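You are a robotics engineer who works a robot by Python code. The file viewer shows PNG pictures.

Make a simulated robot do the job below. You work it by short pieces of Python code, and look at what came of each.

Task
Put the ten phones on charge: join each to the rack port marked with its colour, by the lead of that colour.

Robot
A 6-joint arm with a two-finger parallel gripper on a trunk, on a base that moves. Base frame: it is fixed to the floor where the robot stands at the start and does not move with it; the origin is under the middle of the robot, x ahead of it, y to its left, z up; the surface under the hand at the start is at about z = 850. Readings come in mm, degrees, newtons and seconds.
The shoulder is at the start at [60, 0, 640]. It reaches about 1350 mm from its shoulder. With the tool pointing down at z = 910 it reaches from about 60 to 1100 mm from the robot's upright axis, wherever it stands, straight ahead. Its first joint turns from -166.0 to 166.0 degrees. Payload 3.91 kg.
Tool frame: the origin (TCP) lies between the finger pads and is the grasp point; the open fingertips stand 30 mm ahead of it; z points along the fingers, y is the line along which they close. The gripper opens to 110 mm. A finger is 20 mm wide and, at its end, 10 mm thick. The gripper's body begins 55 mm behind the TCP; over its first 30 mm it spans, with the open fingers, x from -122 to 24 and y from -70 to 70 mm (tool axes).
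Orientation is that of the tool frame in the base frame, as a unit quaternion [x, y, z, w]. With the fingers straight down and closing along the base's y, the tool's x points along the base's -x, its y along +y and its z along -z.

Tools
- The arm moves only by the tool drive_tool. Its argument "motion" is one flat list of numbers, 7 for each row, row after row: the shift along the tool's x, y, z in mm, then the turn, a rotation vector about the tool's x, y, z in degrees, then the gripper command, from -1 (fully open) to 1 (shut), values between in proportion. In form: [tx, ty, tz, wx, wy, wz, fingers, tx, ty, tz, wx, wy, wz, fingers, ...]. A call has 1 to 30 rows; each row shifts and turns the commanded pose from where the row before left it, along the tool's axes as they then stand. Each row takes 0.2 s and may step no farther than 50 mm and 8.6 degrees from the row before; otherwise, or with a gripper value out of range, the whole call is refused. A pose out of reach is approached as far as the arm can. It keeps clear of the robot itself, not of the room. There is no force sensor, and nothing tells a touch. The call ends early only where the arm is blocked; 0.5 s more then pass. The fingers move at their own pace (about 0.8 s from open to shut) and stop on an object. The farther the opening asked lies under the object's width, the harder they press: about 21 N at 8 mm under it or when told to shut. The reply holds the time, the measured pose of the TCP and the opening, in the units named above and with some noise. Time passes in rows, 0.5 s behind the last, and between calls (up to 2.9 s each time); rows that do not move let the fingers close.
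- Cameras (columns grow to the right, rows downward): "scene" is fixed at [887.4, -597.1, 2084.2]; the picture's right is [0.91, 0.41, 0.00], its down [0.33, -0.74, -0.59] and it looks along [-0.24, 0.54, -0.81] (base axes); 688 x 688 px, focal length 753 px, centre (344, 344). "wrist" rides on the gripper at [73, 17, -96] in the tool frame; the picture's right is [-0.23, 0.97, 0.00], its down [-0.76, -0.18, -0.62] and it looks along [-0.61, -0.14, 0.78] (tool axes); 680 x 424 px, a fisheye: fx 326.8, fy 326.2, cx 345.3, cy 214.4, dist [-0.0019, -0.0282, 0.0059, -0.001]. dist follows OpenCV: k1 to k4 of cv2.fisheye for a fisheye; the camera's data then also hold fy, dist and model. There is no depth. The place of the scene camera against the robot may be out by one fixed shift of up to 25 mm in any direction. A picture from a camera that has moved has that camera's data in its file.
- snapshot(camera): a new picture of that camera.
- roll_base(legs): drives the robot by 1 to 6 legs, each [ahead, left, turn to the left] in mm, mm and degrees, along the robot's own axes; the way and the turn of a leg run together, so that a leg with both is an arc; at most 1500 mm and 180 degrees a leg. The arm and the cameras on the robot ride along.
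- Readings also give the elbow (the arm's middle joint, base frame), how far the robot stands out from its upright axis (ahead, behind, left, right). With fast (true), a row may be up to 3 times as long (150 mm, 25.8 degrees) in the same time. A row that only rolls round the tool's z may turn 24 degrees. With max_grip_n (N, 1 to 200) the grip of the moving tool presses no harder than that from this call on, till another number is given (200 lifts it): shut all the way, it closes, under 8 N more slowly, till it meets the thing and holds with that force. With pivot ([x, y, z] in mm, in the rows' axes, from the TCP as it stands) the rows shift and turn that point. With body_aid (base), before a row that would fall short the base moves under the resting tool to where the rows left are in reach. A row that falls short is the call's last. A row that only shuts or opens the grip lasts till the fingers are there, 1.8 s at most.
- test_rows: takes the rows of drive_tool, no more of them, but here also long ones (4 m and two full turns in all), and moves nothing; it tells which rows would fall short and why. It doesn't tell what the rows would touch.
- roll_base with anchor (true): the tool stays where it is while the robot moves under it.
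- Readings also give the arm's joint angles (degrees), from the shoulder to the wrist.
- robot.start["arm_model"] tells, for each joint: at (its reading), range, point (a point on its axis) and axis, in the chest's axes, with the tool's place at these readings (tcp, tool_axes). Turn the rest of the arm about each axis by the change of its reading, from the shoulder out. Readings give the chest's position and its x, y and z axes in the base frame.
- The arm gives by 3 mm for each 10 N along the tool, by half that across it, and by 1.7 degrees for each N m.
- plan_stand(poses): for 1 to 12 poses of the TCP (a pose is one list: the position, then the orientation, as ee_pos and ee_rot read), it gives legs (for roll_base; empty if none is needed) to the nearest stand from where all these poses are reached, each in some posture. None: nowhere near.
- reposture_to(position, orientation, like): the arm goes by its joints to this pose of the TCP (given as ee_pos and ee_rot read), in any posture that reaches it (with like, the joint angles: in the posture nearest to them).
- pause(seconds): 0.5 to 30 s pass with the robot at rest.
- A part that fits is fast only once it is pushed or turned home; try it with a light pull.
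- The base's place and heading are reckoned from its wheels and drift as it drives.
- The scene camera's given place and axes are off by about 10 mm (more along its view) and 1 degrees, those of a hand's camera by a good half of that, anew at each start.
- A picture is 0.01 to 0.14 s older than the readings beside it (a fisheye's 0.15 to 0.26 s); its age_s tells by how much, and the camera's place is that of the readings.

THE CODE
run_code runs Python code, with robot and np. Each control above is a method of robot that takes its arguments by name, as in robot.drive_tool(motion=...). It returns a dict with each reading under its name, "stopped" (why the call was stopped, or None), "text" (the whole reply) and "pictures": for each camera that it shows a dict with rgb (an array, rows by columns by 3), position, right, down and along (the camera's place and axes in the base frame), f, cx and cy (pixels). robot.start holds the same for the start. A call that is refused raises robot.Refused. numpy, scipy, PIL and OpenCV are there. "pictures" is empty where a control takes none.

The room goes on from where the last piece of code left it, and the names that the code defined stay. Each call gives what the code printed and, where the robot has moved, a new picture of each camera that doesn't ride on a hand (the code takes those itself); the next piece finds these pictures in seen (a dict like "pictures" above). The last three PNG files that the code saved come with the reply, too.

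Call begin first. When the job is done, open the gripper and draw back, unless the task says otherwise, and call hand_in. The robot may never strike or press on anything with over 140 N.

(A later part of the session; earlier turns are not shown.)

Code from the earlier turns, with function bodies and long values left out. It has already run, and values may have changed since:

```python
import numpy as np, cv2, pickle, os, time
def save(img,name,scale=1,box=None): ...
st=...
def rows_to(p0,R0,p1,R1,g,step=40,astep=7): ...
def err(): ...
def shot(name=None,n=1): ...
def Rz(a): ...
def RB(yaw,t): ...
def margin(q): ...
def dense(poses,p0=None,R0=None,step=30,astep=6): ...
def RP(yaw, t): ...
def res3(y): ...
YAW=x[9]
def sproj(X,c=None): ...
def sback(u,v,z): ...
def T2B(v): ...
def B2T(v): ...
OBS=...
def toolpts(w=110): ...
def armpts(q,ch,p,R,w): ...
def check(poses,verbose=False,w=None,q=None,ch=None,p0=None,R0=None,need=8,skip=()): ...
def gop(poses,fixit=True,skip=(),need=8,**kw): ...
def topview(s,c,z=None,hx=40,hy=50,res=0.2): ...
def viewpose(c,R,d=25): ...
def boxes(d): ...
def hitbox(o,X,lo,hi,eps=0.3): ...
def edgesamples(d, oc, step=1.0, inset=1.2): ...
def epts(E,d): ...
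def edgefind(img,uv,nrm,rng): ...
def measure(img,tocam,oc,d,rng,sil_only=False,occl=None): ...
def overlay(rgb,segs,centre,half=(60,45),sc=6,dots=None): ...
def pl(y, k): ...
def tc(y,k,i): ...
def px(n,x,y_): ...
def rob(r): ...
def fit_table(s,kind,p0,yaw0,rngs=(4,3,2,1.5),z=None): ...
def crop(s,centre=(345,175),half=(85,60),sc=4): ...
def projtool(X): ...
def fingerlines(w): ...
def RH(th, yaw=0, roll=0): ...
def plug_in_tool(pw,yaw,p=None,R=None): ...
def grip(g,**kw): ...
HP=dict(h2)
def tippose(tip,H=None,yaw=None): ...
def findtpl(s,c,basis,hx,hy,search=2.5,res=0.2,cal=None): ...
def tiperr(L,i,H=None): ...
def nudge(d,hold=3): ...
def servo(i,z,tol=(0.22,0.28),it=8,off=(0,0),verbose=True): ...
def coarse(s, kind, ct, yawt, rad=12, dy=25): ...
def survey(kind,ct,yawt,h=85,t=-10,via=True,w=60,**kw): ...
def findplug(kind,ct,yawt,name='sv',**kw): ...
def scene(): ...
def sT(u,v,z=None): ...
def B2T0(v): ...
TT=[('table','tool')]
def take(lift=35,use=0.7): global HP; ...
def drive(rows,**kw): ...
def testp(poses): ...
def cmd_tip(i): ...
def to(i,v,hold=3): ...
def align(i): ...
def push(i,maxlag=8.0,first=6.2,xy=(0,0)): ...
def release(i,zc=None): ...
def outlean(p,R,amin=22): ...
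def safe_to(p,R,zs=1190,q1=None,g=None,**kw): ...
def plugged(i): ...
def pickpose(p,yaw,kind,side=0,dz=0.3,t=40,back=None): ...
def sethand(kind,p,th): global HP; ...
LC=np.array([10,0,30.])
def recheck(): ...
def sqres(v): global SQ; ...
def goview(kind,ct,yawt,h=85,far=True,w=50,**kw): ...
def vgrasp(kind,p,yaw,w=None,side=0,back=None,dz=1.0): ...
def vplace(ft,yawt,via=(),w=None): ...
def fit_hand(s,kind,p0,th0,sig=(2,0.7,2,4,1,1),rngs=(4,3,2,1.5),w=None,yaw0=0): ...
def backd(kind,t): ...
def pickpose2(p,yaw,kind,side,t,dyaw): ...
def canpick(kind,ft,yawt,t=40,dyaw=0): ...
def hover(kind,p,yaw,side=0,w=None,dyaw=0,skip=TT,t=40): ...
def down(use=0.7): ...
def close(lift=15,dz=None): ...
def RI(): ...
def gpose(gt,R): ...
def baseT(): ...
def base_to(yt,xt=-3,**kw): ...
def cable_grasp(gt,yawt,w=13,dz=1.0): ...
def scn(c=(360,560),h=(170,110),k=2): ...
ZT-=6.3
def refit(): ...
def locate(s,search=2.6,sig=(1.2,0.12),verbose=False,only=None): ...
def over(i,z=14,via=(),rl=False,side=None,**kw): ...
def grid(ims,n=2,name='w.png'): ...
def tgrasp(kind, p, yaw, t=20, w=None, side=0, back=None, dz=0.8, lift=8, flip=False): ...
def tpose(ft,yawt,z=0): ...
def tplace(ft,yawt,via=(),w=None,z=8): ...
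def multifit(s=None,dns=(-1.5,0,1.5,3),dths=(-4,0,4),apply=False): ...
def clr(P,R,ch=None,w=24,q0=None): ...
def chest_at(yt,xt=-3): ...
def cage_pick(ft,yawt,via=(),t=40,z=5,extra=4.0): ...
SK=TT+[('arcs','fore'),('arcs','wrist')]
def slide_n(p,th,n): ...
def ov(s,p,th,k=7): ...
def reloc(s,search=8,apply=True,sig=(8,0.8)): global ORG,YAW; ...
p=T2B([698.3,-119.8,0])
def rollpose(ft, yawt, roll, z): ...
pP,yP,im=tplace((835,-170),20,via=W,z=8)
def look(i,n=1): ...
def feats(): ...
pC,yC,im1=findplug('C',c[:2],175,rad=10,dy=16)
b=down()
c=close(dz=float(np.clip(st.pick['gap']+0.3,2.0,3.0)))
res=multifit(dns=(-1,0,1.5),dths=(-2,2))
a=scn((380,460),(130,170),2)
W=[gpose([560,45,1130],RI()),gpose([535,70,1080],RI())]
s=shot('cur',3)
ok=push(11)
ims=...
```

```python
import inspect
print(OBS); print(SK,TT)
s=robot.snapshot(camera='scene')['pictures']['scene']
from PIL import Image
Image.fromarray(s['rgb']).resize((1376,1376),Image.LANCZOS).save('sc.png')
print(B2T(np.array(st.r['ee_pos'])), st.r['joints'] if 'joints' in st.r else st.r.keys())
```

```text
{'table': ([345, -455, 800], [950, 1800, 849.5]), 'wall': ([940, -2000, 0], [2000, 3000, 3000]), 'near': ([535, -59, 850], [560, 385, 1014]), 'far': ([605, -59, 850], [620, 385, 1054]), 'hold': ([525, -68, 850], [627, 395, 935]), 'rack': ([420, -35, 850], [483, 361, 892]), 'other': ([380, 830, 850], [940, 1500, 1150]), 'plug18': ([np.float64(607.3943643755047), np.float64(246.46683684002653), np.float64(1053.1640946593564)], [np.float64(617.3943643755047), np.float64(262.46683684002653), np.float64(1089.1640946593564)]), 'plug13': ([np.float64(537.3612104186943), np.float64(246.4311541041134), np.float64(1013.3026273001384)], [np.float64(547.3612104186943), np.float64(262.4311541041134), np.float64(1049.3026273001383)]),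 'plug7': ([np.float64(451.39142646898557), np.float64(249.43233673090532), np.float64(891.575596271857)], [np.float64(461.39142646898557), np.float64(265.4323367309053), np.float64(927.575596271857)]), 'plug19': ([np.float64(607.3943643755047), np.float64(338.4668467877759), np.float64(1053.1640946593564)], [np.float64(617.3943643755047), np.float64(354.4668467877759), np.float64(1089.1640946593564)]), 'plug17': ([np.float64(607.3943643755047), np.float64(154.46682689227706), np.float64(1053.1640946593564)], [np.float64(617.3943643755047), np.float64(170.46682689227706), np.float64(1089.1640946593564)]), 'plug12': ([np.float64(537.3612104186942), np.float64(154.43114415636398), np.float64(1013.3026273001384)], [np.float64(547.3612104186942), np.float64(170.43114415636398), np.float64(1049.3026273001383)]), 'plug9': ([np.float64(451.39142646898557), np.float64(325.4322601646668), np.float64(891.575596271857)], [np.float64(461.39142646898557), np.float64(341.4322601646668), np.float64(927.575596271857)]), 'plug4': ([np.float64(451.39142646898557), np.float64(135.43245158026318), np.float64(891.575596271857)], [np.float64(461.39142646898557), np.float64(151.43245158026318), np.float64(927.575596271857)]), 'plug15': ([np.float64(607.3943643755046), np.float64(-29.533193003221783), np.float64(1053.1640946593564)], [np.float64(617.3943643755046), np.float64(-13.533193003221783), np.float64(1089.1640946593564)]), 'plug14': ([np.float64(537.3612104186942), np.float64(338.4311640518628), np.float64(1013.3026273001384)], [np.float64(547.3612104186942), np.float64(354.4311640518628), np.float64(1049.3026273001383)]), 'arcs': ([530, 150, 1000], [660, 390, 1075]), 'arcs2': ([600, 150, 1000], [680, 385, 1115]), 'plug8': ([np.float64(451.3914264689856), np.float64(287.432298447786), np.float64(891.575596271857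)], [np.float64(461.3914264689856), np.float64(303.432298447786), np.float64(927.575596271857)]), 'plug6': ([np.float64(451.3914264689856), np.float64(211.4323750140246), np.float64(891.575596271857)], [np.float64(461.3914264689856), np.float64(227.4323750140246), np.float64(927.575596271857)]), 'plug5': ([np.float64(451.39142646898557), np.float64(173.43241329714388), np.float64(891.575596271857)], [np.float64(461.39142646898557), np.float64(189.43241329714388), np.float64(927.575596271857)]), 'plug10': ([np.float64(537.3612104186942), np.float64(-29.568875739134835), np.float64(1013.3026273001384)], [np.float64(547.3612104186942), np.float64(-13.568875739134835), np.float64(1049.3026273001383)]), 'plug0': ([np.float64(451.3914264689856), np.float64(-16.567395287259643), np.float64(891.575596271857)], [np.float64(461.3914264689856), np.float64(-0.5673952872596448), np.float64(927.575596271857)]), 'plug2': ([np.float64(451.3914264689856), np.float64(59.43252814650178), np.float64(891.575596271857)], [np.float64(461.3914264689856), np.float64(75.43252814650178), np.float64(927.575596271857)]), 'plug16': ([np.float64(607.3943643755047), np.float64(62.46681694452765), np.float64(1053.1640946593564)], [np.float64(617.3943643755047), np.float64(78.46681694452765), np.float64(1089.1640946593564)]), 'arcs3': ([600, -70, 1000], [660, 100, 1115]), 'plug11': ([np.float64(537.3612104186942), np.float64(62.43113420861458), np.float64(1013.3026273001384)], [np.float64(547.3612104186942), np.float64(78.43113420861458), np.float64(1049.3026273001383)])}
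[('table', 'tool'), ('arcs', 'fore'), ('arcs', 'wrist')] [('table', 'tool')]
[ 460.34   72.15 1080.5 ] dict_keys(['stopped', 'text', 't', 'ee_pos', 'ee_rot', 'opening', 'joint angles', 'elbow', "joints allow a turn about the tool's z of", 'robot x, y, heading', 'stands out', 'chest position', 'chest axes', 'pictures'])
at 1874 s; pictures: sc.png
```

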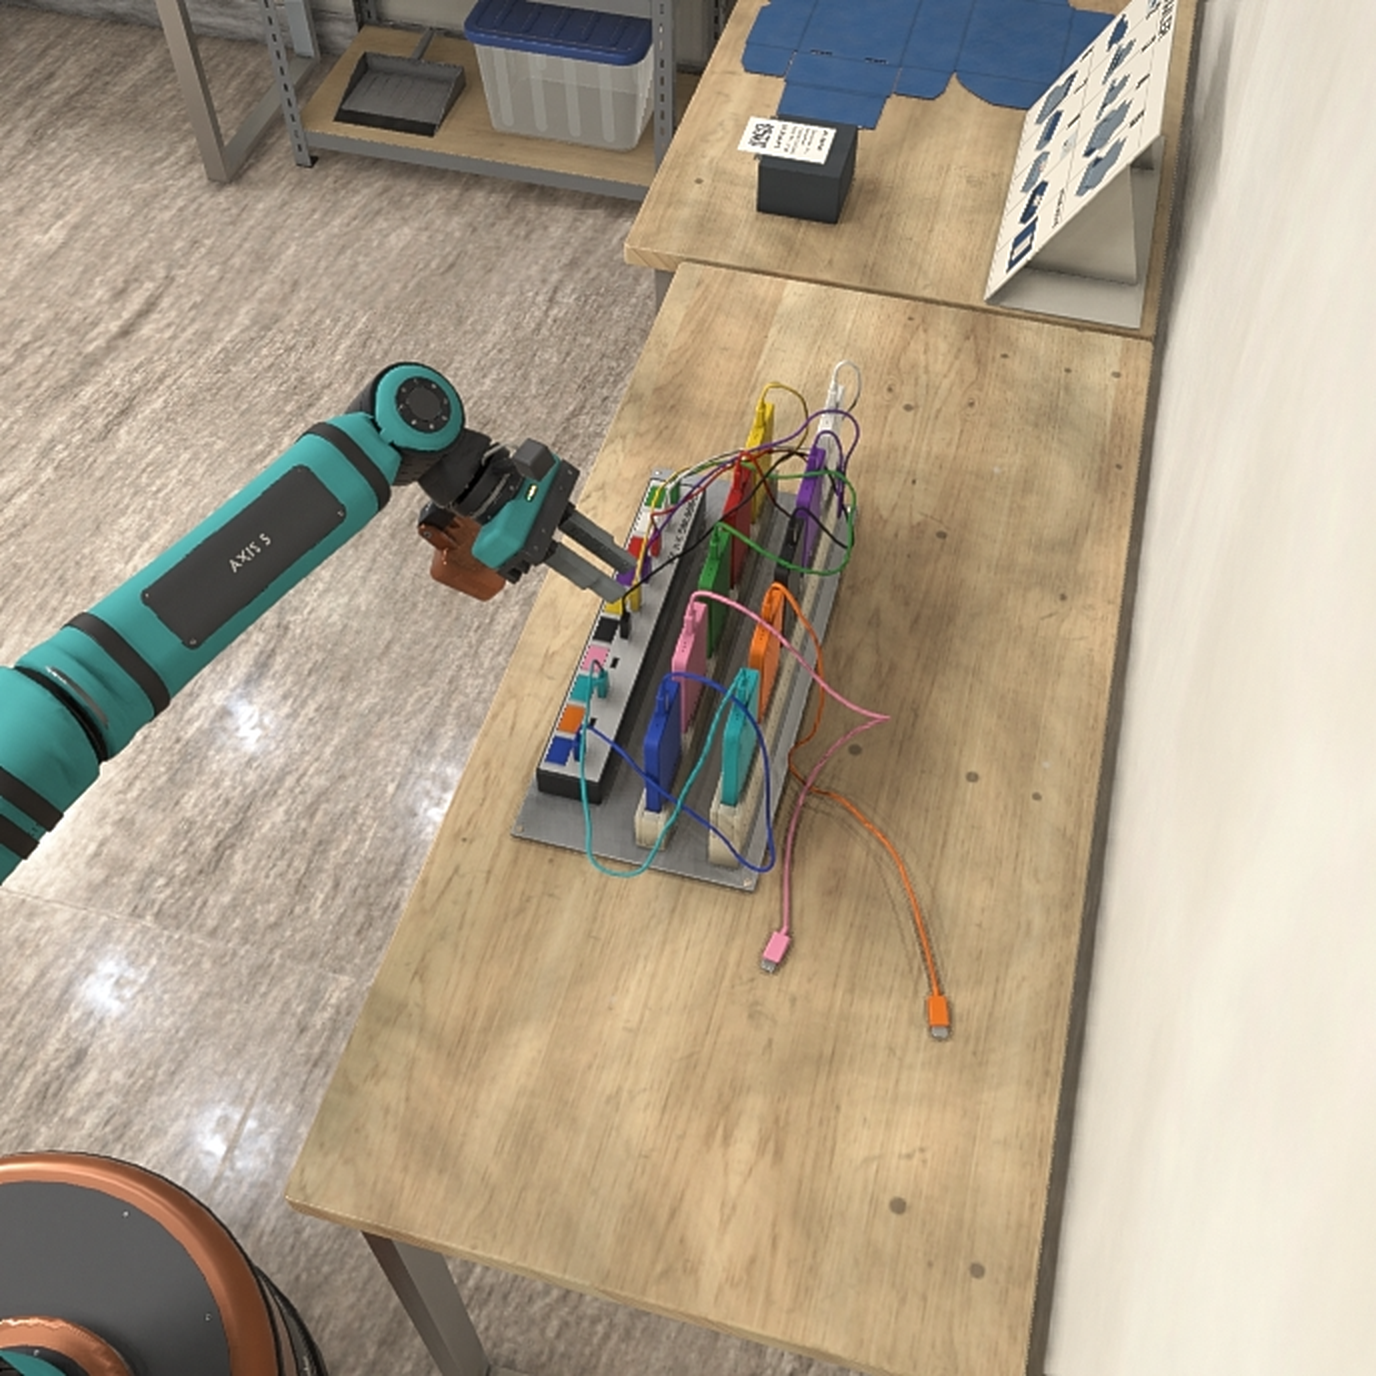

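```python
np.set_printoptions(precision=2,suppress=True,linewidth=160)
print(RP(0,30)); print(RB(0,30)); print(LC, YAW)
pp=sT(388,475); print('pink',pp, 'orange',sT(469,508))
def tg_pose(pT,yawT,t,back=9,dz=0.3,flip=False):
    p=T2B([pT[0],pT[1],0]); yaw=YAW+yawT
    R=RP(yaw+(180 if flip else 0),t); G=np.array([p[0],p[1],ZT+dz+10*abs(np.sin(np.radians(t)))])-back*Rz(yaw)[:,0]
    return G-R@np.array([0,0,30.]),R
for flip in (False,True):
  for t in (-30,-20,-10,0,10,20,30,40):
    P,R=tg_pose((678,-153),-100,t,flip=flip)
    q,w,c=clr(P,R); print(flip,t,None if q is None else np.round(q),w, 'cam',B2T(P+R@np.array([73,17,-96])))
import dis
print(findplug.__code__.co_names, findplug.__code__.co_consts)
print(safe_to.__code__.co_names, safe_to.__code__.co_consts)
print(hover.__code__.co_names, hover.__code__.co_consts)
```

```text
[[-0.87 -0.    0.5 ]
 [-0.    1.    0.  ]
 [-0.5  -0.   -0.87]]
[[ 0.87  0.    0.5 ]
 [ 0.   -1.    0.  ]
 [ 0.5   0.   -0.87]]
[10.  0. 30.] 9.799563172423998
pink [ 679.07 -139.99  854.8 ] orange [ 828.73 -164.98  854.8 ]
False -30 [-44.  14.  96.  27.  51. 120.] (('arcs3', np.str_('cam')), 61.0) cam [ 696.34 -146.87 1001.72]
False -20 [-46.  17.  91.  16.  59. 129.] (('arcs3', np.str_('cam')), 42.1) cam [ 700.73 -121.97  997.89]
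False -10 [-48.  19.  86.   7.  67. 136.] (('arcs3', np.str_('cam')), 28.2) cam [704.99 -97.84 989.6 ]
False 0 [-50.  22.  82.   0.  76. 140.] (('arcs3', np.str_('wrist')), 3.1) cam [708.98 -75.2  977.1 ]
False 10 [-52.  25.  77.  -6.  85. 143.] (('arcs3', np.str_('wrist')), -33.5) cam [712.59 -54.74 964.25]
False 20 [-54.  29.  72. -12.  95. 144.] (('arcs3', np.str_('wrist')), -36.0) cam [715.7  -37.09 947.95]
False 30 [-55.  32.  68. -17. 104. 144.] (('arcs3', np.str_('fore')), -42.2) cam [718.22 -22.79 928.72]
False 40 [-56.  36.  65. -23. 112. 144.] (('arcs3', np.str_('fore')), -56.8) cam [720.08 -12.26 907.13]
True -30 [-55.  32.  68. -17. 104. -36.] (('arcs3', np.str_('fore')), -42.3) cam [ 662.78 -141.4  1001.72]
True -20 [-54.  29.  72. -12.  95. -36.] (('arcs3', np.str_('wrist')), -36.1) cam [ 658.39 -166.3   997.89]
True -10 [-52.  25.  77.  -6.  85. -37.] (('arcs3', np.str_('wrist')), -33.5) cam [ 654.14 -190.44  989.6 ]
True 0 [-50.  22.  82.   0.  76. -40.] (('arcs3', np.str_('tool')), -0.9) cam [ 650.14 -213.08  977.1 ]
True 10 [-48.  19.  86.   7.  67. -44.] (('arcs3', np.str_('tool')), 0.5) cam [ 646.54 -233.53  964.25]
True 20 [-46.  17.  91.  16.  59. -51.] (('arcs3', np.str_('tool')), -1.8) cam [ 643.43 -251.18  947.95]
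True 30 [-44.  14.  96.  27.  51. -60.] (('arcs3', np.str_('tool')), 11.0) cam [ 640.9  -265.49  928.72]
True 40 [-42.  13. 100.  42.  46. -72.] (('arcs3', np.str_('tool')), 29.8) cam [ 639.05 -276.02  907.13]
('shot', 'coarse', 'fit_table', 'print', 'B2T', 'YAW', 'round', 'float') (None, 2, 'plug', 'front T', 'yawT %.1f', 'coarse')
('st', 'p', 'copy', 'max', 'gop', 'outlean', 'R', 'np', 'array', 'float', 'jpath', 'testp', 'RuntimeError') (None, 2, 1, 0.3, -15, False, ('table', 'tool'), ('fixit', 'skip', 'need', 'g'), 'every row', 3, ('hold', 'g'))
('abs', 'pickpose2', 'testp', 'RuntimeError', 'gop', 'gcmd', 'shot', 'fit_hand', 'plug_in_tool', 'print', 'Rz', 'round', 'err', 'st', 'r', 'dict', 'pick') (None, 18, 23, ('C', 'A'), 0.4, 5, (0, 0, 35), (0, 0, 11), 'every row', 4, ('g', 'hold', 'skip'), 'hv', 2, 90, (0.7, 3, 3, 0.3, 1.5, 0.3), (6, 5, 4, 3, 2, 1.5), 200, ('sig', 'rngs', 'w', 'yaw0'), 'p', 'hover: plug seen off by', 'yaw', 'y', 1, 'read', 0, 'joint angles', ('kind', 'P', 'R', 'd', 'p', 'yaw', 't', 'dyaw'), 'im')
at 1874 s; pictures: none, as the robot has not moved
```

```python
for ft in [(720,-250),(740,-260),(760,-250),(780,-250),(760,-230),(740,-230)]:
    out=[]
    for yw in (-100,-90,-80,-70,-60,-50,-40):
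        P,R=pickpose2(T2B([ft[0],ft[1],ZT+3.65]),YAW+yw,'A',0,40,0)
        q,w,c=clr(P,R); out.append('%d:%s/%s %.0f m%.0f'%(yw,w[0][0],w[0][1],c,margin(q)) if q is not None else '%d:none'%yw)
    print(ft,out)
print(B2T(st.p), st.r['joint angles'])
```

```text
(720, -250) ['-100:arcs3/wrist 20 m8', '-90:arcs3/wrist -8 m13', '-80:arcs3/wrist -35 m18', '-70:arcs3/wrist -36 m24', '-60:arcs3/wrist -23 m31', '-50:arcs3/wrist -6 m38', '-40:arcs3/wrist 18 m45']
(740, -260) ['-100:table/cam 33 m8', '-90:arcs3/wrist 13 m13', '-80:arcs3/wrist -13 m19', '-70:arcs3/wrist -25 m25', '-60:arcs3/wrist -13 m32', '-50:arcs3/wrist 4 m39', '-40:arcs3/wrist 25 m46']
(760, -250) ['-100:table/cam 33 m6', '-90:arcs3/fore 26 m12', '-80:arcs3/wrist 4 m18', '-70:arcs3/wrist -20 m24', '-60:arcs3/wrist -23 m31', '-50:arcs3/wrist -6 m38', '-40:arcs3/wrist 14 m45']
(780, -250) ['-100:table/cam 33 m5', '-90:table/cam 33 m11', '-80:arcs3/fore 24 m17', '-70:arcs3/wrist -1 m24', '-60:arcs3/wrist -16 m31', '-50:arcs3/wrist -7 m38', '-40:arcs3/wrist 14 m46']
(760, -230) ['-100:arcs3/fore 30 m5', '-90:arcs3/fore 12 m10', '-80:arcs3/fore -1 m16', '-70:arcs3/wrist -24 m23', '-60:arcs3/wrist -43 m30', '-50:arcs3/wrist -26 m37', '-40:arcs3/wrist -6 m44']
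(740, -230) ['-100:arcs3/fore 19 m6', '-90:arcs3/fore 0 m11', '-80:arcs3/wrist -17 m17', '-70:arcs3/wrist -44 m23', '-60:arcs3/wrist -43 m30', '-50:arcs3/wrist -26 m37', '-40:arcs3/wrist -5 m44']
[ 459.08   72.67 1080.67] [-82.5, 17.4, 0.0, 75.7, -52.4, 74.0, -98.2]
at 1874 s; pictures: none, as the robot has not moved
```

```python
P,R=tg_pose((678,-153),-100,-15)
path=[gpose([455,50,1140],RB(YAW,50)),gpose([560,-90,1170],RB(YAW-8,32)),gpose([660,-170,1120],RP(YAW+130,0)),gpose([690,-195,1070],RP(YAW+60,5)),gpose([700,-200,1030],RP(YAW-20,0)),(P+[0,0,110],R),(P+[0,0,55],R)]
print(testp(path)); print(check(path,verbose=False,skip=TT))
```

```text
every row is in reach
True
at 1874 s; pictures: scene
```

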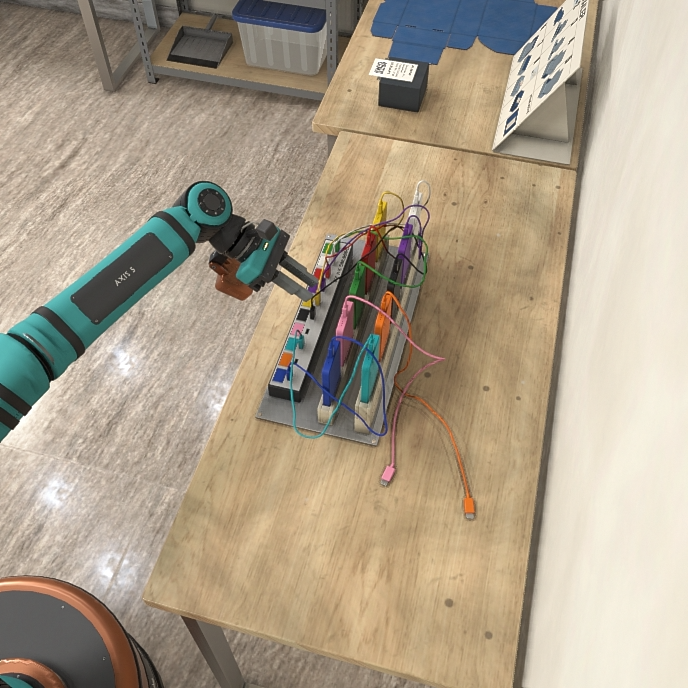

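```python
gop(path,skip=TT,hold=3)
p,yw,im=findplug('A',(679,-140),-100,rad=20,dy=40)
s=shot('cur'); save(s['rgb'],'w.png',2); im.save('f.png') if hasattr(im,'save') else save(im,'f.png')
print(p,yw)
```

```text
Traceback (most recent call last):
  File "code231", line 1, in <module>
    gop(path,skip=TT,hold=3)
    ~~~^^^^^^^^^^^^^^^^^^^^^
TypeError: 'list' object is not callable
at 1874 s; pictures: none, as the robot has not moved
```

```python
import gc,types,dis,linecache
wp=path
c=[o for o in gc.get_objects() if isinstance(o,types.FunctionType) and o.__name__=='path']
print(c)
users=[k for k,v in list(globals().items()) if isinstance(v,types.FunctionType) and 'path' in v.__code__.co_names]
print(users)
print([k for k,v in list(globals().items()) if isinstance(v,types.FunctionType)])
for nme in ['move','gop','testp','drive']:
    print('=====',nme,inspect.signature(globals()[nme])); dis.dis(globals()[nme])
```

```text
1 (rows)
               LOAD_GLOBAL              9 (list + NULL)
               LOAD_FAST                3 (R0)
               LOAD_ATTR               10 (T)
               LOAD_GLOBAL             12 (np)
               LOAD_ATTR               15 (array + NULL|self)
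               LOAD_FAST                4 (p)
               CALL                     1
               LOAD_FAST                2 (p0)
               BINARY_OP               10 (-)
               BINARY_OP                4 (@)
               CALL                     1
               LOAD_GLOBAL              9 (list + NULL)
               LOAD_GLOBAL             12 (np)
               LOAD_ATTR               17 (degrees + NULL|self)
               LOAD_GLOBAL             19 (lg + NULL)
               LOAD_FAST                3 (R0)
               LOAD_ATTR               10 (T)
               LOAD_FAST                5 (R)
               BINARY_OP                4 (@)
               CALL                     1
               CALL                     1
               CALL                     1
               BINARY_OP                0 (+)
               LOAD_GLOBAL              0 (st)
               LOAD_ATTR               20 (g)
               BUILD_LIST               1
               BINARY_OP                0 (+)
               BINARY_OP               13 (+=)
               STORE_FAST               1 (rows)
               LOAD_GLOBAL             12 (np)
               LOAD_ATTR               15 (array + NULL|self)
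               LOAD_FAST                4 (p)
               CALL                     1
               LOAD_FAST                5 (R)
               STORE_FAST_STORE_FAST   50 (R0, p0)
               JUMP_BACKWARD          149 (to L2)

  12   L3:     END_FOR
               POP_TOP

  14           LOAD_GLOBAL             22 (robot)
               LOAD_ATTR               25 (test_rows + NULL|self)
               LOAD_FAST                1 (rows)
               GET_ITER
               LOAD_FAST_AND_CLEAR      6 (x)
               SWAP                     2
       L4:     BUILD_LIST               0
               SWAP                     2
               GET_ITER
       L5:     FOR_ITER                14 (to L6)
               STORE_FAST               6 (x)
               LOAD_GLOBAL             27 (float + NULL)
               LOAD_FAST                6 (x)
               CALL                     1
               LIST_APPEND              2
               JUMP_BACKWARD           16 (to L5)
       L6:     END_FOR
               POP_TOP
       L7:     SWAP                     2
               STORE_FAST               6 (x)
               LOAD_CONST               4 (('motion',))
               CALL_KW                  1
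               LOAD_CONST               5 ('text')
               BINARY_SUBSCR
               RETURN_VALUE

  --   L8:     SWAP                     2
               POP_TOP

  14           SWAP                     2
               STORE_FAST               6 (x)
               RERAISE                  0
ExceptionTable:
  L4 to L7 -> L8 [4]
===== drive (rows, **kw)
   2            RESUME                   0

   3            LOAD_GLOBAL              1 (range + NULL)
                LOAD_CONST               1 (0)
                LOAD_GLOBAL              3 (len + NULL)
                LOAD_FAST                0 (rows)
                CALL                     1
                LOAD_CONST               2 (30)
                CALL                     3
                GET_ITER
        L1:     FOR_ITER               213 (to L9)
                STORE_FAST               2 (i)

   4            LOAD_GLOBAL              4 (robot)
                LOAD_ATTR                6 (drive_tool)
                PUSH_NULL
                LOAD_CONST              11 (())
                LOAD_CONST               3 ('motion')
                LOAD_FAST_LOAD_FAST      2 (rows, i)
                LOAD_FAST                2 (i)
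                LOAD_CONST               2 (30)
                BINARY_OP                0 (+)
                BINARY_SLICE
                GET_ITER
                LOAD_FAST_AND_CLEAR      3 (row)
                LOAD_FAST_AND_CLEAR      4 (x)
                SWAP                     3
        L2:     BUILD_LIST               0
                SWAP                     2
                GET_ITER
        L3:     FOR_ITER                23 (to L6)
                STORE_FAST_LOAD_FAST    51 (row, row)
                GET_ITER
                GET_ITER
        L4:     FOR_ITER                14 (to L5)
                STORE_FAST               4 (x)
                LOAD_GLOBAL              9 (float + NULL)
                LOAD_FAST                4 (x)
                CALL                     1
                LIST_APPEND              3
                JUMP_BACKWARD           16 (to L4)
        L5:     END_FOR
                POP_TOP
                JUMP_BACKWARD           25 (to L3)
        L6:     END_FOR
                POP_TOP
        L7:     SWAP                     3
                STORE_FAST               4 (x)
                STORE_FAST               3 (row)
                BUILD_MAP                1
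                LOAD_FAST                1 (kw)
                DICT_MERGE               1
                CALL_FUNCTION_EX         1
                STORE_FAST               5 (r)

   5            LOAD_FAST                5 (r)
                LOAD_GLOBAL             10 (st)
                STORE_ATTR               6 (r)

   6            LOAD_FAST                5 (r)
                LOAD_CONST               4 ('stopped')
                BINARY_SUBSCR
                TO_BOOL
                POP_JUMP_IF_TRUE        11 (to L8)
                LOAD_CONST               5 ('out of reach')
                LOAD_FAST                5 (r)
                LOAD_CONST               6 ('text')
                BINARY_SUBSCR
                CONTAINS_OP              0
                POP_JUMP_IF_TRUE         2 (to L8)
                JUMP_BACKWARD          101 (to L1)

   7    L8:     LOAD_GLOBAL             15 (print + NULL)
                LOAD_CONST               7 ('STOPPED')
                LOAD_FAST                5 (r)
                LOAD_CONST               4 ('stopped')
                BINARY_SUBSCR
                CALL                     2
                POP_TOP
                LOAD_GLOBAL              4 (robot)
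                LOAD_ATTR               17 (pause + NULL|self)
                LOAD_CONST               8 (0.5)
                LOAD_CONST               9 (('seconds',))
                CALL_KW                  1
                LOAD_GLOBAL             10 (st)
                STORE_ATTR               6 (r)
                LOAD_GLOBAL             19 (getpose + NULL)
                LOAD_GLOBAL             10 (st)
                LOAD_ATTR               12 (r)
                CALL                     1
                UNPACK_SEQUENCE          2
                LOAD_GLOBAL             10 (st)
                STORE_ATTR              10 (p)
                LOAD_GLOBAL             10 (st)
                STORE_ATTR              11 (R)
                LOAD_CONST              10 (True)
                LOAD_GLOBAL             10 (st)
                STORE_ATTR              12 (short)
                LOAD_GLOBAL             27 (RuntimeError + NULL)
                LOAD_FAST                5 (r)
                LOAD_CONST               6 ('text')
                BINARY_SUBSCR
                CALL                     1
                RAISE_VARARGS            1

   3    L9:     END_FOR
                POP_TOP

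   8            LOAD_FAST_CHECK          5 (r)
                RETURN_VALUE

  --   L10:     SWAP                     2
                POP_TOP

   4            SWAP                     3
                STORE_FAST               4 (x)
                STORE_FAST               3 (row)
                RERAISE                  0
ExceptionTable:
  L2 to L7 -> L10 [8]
at 1874 s; pictures: none, as the robot has not moved
```

```python
print(c, users)
def cdis(f):
    out=[]
    for i in dis.get_instructions(f):
        if i.opname in('RESUME','POP_TOP','PUSH_NULL','SWAP','TO_BOOL','END_FOR','COPY'): continue
        o=i.opname.replace('LOAD_GLOBAL','G').replace('LOAD_FAST_LOAD_FAST','FF').replace('LOAD_FAST','F').replace('LOAD_ATTR','.').replace('LOAD_CONST','C').replace('STORE_FAST','=').replace('BINARY_OP','op').replace('BINARY_SUBSCR','[]')
        out.append(('\n' if i.starts_line else '')+o+' '+(i.argrepr or (str(i.arg) if i.arg is not None else '')).replace(' + NULL|self','').replace(' + NULL',''))
    return '; '.join(out)
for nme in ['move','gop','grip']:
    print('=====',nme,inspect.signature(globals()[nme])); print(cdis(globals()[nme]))
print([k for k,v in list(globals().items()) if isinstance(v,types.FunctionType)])
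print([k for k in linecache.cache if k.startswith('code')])
```

```text
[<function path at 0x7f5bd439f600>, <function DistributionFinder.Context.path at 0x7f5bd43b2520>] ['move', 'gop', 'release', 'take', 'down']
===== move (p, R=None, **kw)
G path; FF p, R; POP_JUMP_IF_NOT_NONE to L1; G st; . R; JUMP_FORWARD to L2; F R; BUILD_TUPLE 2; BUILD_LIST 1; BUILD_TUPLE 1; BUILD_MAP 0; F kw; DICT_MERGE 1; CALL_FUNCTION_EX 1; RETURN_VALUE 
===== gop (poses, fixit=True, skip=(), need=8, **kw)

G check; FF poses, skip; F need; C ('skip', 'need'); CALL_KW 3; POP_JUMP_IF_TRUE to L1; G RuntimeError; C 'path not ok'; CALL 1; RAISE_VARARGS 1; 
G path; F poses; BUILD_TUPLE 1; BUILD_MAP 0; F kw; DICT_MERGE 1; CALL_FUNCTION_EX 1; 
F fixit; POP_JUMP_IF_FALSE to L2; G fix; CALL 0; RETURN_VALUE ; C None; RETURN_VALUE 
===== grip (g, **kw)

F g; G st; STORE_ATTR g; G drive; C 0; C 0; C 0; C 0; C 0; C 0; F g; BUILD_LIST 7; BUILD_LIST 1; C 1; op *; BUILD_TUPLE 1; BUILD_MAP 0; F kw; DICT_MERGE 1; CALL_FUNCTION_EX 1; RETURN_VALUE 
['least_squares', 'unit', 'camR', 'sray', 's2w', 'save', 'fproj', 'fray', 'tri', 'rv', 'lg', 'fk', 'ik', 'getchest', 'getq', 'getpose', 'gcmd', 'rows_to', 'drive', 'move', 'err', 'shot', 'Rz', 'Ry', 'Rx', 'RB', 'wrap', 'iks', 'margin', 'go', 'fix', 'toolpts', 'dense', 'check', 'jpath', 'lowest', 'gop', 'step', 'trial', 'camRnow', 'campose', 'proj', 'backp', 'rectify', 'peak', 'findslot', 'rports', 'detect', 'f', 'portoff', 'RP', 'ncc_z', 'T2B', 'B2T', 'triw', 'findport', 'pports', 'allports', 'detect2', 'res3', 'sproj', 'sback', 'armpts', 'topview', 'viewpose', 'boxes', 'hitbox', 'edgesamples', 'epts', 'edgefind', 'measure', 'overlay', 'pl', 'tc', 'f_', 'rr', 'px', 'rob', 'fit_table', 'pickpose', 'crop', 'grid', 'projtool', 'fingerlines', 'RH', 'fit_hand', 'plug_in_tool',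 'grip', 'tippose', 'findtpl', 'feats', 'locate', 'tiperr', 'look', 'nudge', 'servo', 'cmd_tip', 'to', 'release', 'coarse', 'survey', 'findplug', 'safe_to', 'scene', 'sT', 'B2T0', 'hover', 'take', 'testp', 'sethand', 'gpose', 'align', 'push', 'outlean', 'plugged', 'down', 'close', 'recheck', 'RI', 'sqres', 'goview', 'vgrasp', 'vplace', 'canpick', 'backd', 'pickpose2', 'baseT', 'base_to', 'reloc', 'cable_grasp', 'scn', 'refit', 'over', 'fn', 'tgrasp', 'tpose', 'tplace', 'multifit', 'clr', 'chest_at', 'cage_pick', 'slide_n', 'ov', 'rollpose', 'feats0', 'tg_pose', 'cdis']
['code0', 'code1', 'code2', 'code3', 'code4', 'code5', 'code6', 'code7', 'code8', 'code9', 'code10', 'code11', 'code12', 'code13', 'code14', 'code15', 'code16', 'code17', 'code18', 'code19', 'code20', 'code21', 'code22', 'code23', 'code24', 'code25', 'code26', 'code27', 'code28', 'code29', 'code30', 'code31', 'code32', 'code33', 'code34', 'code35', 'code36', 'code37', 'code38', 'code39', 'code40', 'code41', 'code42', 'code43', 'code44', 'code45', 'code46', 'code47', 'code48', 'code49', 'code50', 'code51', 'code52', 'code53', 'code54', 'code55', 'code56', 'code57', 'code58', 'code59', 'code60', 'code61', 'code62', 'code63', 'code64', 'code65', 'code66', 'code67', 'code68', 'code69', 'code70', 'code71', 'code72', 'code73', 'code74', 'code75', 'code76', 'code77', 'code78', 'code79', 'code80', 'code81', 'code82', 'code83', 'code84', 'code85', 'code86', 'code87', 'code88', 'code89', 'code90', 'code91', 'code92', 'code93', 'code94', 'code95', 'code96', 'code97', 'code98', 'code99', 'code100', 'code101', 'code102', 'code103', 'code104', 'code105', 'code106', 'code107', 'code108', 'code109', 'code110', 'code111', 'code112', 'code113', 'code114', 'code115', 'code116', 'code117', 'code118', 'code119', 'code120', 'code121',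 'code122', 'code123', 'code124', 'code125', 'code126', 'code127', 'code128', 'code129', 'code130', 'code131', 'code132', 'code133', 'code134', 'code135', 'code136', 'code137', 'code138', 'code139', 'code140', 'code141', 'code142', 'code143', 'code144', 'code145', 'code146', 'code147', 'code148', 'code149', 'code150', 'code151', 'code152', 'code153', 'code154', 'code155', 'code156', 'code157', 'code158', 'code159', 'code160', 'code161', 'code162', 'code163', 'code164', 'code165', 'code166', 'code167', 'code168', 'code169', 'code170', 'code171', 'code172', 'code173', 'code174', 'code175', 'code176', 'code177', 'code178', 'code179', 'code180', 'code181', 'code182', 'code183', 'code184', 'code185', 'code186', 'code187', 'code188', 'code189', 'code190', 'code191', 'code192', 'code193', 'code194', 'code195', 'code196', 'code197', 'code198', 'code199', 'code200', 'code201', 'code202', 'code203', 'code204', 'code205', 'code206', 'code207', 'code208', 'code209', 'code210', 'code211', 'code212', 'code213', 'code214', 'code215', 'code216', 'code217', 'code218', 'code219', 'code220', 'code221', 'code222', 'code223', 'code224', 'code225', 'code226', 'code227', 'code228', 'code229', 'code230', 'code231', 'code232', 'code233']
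at 1874 s; pictures: none, as the robot has not moved
```

```python
import re,ast
def mysrc(name):
    res=None
    for i in range(0,400):
        e=linecache.cache.get('code%d'%i)
        if not e or len(e)<3: continue
        src=''.join(l if l.endswith('\n') else l+'\n' for l in e[2])
        try: t=ast.parse(src)
        except Exception: continue
        for n in t.body:
            if isinstance(n,ast.FunctionDef) and n.name==name: res=(i,ast.get_source_segment(src,n))
    return res
for nme in ['path','rows_to','fix','findplug','hover','down','close','over','push','release','plugged','multifit','sethand','reloc','tippose','RI','slide_n','ov','rectify','save','grid','scn']:
    r_=mysrc(nme); print('#',nme,r_[0] if r_ else None); print(r_[1] if r_ else '')
```

```text
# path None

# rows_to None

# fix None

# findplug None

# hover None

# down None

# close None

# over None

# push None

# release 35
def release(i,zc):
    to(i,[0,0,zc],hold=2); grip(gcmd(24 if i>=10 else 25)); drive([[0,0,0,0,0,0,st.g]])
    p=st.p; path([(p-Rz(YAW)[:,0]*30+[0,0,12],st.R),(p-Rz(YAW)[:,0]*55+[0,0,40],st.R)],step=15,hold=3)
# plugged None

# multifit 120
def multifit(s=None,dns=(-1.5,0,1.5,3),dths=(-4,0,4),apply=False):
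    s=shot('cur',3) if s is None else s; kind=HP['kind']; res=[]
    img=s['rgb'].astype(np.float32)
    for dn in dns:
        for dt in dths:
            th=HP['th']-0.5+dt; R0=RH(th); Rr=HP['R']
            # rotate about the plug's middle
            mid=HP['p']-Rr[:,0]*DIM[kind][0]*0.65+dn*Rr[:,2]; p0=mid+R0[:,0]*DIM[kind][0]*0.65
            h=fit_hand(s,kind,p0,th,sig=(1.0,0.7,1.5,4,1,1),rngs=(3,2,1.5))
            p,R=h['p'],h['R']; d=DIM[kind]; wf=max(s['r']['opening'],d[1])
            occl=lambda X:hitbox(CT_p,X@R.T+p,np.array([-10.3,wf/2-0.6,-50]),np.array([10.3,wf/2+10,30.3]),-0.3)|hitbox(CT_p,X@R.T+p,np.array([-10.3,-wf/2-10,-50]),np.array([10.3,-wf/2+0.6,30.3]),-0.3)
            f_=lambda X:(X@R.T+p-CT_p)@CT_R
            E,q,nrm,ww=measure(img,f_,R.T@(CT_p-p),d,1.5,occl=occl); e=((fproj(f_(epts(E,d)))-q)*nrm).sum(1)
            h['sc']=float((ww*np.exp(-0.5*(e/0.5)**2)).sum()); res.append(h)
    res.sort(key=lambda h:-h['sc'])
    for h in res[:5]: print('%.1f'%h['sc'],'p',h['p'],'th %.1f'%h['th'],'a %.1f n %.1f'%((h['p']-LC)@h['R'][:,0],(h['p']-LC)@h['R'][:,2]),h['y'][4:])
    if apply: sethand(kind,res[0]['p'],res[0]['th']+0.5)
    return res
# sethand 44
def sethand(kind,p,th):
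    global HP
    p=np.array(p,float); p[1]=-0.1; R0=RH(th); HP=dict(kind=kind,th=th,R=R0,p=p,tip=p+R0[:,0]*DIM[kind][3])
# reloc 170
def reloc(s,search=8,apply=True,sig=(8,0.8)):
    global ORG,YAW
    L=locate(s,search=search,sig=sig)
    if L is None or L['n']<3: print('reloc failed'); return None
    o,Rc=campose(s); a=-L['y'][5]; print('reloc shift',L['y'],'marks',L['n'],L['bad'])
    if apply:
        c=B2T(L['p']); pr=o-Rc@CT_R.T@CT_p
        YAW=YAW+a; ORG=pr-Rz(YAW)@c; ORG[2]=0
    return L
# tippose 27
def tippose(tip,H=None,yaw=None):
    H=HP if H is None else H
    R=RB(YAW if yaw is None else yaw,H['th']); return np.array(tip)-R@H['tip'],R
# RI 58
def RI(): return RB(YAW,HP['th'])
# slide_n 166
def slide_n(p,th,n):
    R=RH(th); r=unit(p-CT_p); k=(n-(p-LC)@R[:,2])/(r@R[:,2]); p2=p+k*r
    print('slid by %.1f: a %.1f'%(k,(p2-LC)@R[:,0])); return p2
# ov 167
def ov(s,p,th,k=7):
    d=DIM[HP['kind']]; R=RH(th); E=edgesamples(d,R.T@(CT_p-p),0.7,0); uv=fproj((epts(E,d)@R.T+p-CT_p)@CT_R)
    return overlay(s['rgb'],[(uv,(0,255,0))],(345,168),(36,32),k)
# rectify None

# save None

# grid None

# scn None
at 1874 s; pictures: none, as the robot has not moved
```

```python
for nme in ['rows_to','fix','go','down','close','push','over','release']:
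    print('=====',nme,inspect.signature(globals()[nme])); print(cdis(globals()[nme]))
print(vars(st).keys() if hasattr(st,'__dict__') else dir(st))
```

```text
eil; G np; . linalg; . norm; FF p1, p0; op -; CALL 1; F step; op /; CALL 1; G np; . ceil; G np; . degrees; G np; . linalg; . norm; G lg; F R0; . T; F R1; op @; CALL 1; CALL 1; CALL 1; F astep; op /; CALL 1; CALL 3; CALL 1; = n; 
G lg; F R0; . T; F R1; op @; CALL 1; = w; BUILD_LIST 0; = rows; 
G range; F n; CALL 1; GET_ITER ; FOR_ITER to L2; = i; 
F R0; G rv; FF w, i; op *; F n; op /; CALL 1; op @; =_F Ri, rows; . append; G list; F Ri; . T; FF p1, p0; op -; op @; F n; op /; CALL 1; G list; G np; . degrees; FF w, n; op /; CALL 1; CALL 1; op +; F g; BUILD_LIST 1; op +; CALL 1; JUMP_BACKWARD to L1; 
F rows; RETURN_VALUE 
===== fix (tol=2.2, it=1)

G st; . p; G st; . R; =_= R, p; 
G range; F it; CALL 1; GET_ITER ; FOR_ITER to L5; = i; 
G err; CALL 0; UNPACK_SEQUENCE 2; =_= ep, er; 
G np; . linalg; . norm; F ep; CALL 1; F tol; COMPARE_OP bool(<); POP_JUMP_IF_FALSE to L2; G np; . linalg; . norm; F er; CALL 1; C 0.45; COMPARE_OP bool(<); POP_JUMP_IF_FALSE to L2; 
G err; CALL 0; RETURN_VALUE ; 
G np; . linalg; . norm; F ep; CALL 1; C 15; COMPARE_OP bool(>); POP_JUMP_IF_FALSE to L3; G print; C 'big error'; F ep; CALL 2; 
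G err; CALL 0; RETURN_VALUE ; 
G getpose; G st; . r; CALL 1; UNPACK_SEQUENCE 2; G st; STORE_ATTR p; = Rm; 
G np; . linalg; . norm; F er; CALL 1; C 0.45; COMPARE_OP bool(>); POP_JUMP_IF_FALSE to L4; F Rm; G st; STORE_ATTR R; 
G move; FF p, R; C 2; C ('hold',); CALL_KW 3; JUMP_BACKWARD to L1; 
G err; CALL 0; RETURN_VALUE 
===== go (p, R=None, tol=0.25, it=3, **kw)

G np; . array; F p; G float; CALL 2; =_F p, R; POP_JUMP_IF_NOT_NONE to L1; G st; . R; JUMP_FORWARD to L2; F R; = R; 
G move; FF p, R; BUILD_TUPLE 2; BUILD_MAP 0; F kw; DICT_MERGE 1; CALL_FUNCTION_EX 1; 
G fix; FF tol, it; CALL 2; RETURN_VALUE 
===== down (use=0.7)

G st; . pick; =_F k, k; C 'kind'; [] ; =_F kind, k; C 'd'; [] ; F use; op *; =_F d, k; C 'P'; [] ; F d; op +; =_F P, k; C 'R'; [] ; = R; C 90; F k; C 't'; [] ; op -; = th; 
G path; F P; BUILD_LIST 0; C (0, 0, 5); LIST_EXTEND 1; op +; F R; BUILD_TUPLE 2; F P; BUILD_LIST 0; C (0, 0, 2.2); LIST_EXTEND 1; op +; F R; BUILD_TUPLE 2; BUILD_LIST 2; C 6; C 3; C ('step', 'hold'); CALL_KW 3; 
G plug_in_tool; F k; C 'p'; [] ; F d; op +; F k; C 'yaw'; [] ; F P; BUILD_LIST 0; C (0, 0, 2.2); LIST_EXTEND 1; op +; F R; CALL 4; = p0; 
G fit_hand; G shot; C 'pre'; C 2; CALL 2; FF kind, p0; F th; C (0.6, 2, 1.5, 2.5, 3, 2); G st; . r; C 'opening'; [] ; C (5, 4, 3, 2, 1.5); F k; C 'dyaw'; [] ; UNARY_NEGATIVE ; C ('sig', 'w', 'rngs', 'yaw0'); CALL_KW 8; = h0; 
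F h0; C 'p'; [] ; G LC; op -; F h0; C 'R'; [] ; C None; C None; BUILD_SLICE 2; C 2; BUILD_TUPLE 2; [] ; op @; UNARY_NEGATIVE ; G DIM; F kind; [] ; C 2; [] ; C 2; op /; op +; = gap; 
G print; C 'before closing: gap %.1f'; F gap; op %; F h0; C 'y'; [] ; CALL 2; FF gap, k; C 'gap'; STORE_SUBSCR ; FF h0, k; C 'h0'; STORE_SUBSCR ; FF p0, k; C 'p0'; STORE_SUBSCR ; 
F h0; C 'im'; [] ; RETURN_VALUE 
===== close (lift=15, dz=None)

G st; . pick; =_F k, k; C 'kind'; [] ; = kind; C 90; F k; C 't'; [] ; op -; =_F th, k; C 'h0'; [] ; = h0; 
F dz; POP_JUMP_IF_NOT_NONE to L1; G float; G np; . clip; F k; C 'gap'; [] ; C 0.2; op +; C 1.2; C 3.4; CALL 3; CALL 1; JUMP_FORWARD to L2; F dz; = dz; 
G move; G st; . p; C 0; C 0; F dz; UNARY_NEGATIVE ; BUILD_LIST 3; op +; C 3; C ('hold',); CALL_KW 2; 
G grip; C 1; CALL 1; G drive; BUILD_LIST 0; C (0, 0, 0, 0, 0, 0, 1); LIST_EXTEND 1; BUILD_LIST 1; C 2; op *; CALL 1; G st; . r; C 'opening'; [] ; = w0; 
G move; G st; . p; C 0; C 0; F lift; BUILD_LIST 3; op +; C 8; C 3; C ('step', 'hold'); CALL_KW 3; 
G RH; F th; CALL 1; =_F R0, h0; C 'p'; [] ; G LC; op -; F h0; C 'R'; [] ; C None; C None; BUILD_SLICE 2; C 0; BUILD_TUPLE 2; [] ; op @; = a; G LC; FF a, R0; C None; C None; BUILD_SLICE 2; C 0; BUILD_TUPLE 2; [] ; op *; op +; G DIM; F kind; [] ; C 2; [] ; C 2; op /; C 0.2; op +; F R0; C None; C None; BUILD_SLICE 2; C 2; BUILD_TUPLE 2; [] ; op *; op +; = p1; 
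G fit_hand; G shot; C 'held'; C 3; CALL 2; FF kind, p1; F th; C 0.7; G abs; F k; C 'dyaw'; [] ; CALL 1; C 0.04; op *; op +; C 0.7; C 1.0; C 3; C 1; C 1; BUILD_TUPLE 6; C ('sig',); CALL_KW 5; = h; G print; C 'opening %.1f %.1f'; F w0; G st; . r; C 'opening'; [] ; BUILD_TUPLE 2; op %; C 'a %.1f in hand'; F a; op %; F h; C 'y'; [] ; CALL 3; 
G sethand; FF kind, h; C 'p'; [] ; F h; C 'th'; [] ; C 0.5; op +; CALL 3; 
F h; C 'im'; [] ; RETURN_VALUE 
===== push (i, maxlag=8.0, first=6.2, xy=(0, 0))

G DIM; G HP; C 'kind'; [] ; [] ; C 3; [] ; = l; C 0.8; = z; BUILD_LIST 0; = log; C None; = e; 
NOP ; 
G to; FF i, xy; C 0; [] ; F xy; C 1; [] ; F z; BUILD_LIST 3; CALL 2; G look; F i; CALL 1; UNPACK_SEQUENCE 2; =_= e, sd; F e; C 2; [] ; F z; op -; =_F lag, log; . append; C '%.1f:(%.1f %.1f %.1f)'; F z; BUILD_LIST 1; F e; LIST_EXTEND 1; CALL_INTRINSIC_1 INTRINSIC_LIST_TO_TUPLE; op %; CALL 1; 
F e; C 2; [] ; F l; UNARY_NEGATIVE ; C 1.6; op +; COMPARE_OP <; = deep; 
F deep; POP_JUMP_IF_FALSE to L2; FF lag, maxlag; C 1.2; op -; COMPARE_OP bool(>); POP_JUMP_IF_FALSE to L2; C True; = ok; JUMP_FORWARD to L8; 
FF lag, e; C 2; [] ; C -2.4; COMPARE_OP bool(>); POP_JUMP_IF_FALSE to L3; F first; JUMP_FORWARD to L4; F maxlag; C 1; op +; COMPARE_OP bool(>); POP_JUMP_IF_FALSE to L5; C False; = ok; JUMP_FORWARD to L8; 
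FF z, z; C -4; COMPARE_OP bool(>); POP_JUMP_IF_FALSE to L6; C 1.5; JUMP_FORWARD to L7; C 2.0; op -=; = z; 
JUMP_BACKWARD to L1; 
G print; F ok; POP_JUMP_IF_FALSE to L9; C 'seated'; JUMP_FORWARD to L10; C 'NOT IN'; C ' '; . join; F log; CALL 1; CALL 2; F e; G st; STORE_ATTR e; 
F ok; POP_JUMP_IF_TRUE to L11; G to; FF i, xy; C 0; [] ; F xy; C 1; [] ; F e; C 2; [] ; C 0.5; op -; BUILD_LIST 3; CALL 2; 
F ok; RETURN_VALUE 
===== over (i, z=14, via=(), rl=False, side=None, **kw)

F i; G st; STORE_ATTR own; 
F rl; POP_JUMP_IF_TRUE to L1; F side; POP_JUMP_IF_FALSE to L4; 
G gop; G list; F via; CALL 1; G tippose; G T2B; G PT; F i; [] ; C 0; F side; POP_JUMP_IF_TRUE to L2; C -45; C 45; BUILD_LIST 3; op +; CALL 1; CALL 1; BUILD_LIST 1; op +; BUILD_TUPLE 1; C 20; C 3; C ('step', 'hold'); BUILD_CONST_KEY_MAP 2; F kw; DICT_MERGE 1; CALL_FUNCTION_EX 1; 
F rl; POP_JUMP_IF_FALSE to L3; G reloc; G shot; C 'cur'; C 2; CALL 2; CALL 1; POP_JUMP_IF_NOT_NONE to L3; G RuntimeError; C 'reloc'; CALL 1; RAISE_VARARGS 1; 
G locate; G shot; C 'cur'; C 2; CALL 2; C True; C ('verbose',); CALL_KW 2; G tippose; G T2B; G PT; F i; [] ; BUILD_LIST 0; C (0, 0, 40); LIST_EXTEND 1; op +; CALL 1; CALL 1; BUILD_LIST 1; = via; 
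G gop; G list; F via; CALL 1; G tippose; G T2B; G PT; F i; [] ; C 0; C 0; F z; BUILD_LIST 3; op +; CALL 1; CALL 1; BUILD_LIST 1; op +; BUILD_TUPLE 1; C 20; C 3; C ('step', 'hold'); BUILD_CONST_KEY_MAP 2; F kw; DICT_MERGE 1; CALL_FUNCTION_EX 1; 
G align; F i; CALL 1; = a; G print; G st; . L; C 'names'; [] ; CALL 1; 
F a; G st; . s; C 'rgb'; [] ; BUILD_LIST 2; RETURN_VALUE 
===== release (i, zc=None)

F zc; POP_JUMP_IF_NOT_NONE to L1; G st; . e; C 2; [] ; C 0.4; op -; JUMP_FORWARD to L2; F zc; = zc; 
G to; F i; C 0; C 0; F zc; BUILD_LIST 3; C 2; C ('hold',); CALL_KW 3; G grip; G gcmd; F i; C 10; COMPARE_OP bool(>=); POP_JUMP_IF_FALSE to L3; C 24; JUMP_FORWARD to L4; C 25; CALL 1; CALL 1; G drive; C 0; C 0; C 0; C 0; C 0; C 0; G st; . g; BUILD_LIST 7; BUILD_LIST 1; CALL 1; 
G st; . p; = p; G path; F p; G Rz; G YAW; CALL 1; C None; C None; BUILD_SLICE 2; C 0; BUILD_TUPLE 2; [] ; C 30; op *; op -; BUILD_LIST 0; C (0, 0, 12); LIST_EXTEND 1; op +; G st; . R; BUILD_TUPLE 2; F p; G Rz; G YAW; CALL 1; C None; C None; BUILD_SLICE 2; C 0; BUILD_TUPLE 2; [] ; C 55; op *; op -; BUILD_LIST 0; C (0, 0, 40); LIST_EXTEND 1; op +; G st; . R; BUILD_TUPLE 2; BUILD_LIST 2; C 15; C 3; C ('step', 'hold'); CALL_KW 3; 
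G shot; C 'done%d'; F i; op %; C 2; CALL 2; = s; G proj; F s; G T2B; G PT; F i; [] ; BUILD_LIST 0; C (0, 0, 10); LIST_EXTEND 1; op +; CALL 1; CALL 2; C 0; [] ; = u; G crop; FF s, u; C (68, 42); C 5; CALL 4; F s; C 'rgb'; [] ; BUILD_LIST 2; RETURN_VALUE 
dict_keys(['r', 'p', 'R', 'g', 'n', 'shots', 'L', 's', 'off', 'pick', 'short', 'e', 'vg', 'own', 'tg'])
at 1874 s; pictures: none, as the robot has not moved
```

```python
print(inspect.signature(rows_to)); print(cdis(rows_to)[:400]); print(cdis(to)); print(cdis(dense)); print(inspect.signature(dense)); print(cdis(err)); print(st.g, st.short)
```

```text
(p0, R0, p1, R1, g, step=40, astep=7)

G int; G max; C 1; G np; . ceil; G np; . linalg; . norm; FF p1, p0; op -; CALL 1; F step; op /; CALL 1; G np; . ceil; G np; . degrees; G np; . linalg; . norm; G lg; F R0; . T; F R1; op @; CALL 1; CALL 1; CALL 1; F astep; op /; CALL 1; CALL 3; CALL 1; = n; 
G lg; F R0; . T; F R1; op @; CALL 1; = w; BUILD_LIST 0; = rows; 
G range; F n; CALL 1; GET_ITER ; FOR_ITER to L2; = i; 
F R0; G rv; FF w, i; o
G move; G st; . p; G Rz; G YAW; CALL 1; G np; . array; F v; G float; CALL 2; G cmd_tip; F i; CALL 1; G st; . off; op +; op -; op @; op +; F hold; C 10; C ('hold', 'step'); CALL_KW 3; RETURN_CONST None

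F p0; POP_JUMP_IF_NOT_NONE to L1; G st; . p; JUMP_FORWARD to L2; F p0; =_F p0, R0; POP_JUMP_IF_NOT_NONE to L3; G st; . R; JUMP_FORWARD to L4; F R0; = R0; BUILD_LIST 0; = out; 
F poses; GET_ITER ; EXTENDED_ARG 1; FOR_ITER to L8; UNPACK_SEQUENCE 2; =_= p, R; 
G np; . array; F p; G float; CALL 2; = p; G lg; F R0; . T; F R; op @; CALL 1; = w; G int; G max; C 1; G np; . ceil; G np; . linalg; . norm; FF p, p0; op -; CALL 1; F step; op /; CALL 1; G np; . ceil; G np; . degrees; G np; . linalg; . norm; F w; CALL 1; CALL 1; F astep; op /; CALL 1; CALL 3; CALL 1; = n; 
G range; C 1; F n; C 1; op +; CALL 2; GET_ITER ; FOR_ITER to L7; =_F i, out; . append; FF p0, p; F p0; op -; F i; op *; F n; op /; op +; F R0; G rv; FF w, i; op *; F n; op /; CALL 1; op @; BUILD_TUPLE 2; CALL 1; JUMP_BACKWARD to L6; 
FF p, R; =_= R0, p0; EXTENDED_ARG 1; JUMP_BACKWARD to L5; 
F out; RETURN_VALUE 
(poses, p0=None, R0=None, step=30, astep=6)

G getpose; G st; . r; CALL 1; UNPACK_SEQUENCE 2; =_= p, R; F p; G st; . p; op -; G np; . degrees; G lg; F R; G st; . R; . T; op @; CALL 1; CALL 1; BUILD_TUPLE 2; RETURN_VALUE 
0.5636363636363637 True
at 1874 s; pictures: none, as the robot has not moved
```

```python
def path(poses,g=None,hold=1,step=40,astep=7,**kw):
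    if g is not None: st.g=g
    rows=[]; p0,R0=st.p,st.R
    for p,R in poses:
        p=np.array(p,float); rows+=rows_to(p0,R0,p,R,st.g,step,astep); p0,R0=p,R
    rows+=[[0,0,0,0,0,0,st.g]]*hold
    st.p,st.R=p0,R0
    return drive(rows,**kw)
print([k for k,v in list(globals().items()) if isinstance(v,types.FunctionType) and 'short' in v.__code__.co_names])
print(err())
gop(wp[:1],skip=TT,hold=3); print(err())
gop(wp[1:],skip=TT,hold=3); print(err())
pk,yk,im=findplug('A',(679,-140),-100,rad=20,dy=40)
s=shot('cur'); save(s['rgb'],'w.png',2); save(im,'f.png')
print(pk,yk)
```

```text
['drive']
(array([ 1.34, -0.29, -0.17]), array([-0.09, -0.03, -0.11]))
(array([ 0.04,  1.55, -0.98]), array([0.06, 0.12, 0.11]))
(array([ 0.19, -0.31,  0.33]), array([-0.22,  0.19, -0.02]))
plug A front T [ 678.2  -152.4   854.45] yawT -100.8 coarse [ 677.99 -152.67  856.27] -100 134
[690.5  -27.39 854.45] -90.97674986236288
at 1888 s; pictures: scene, w.png, f.png
```

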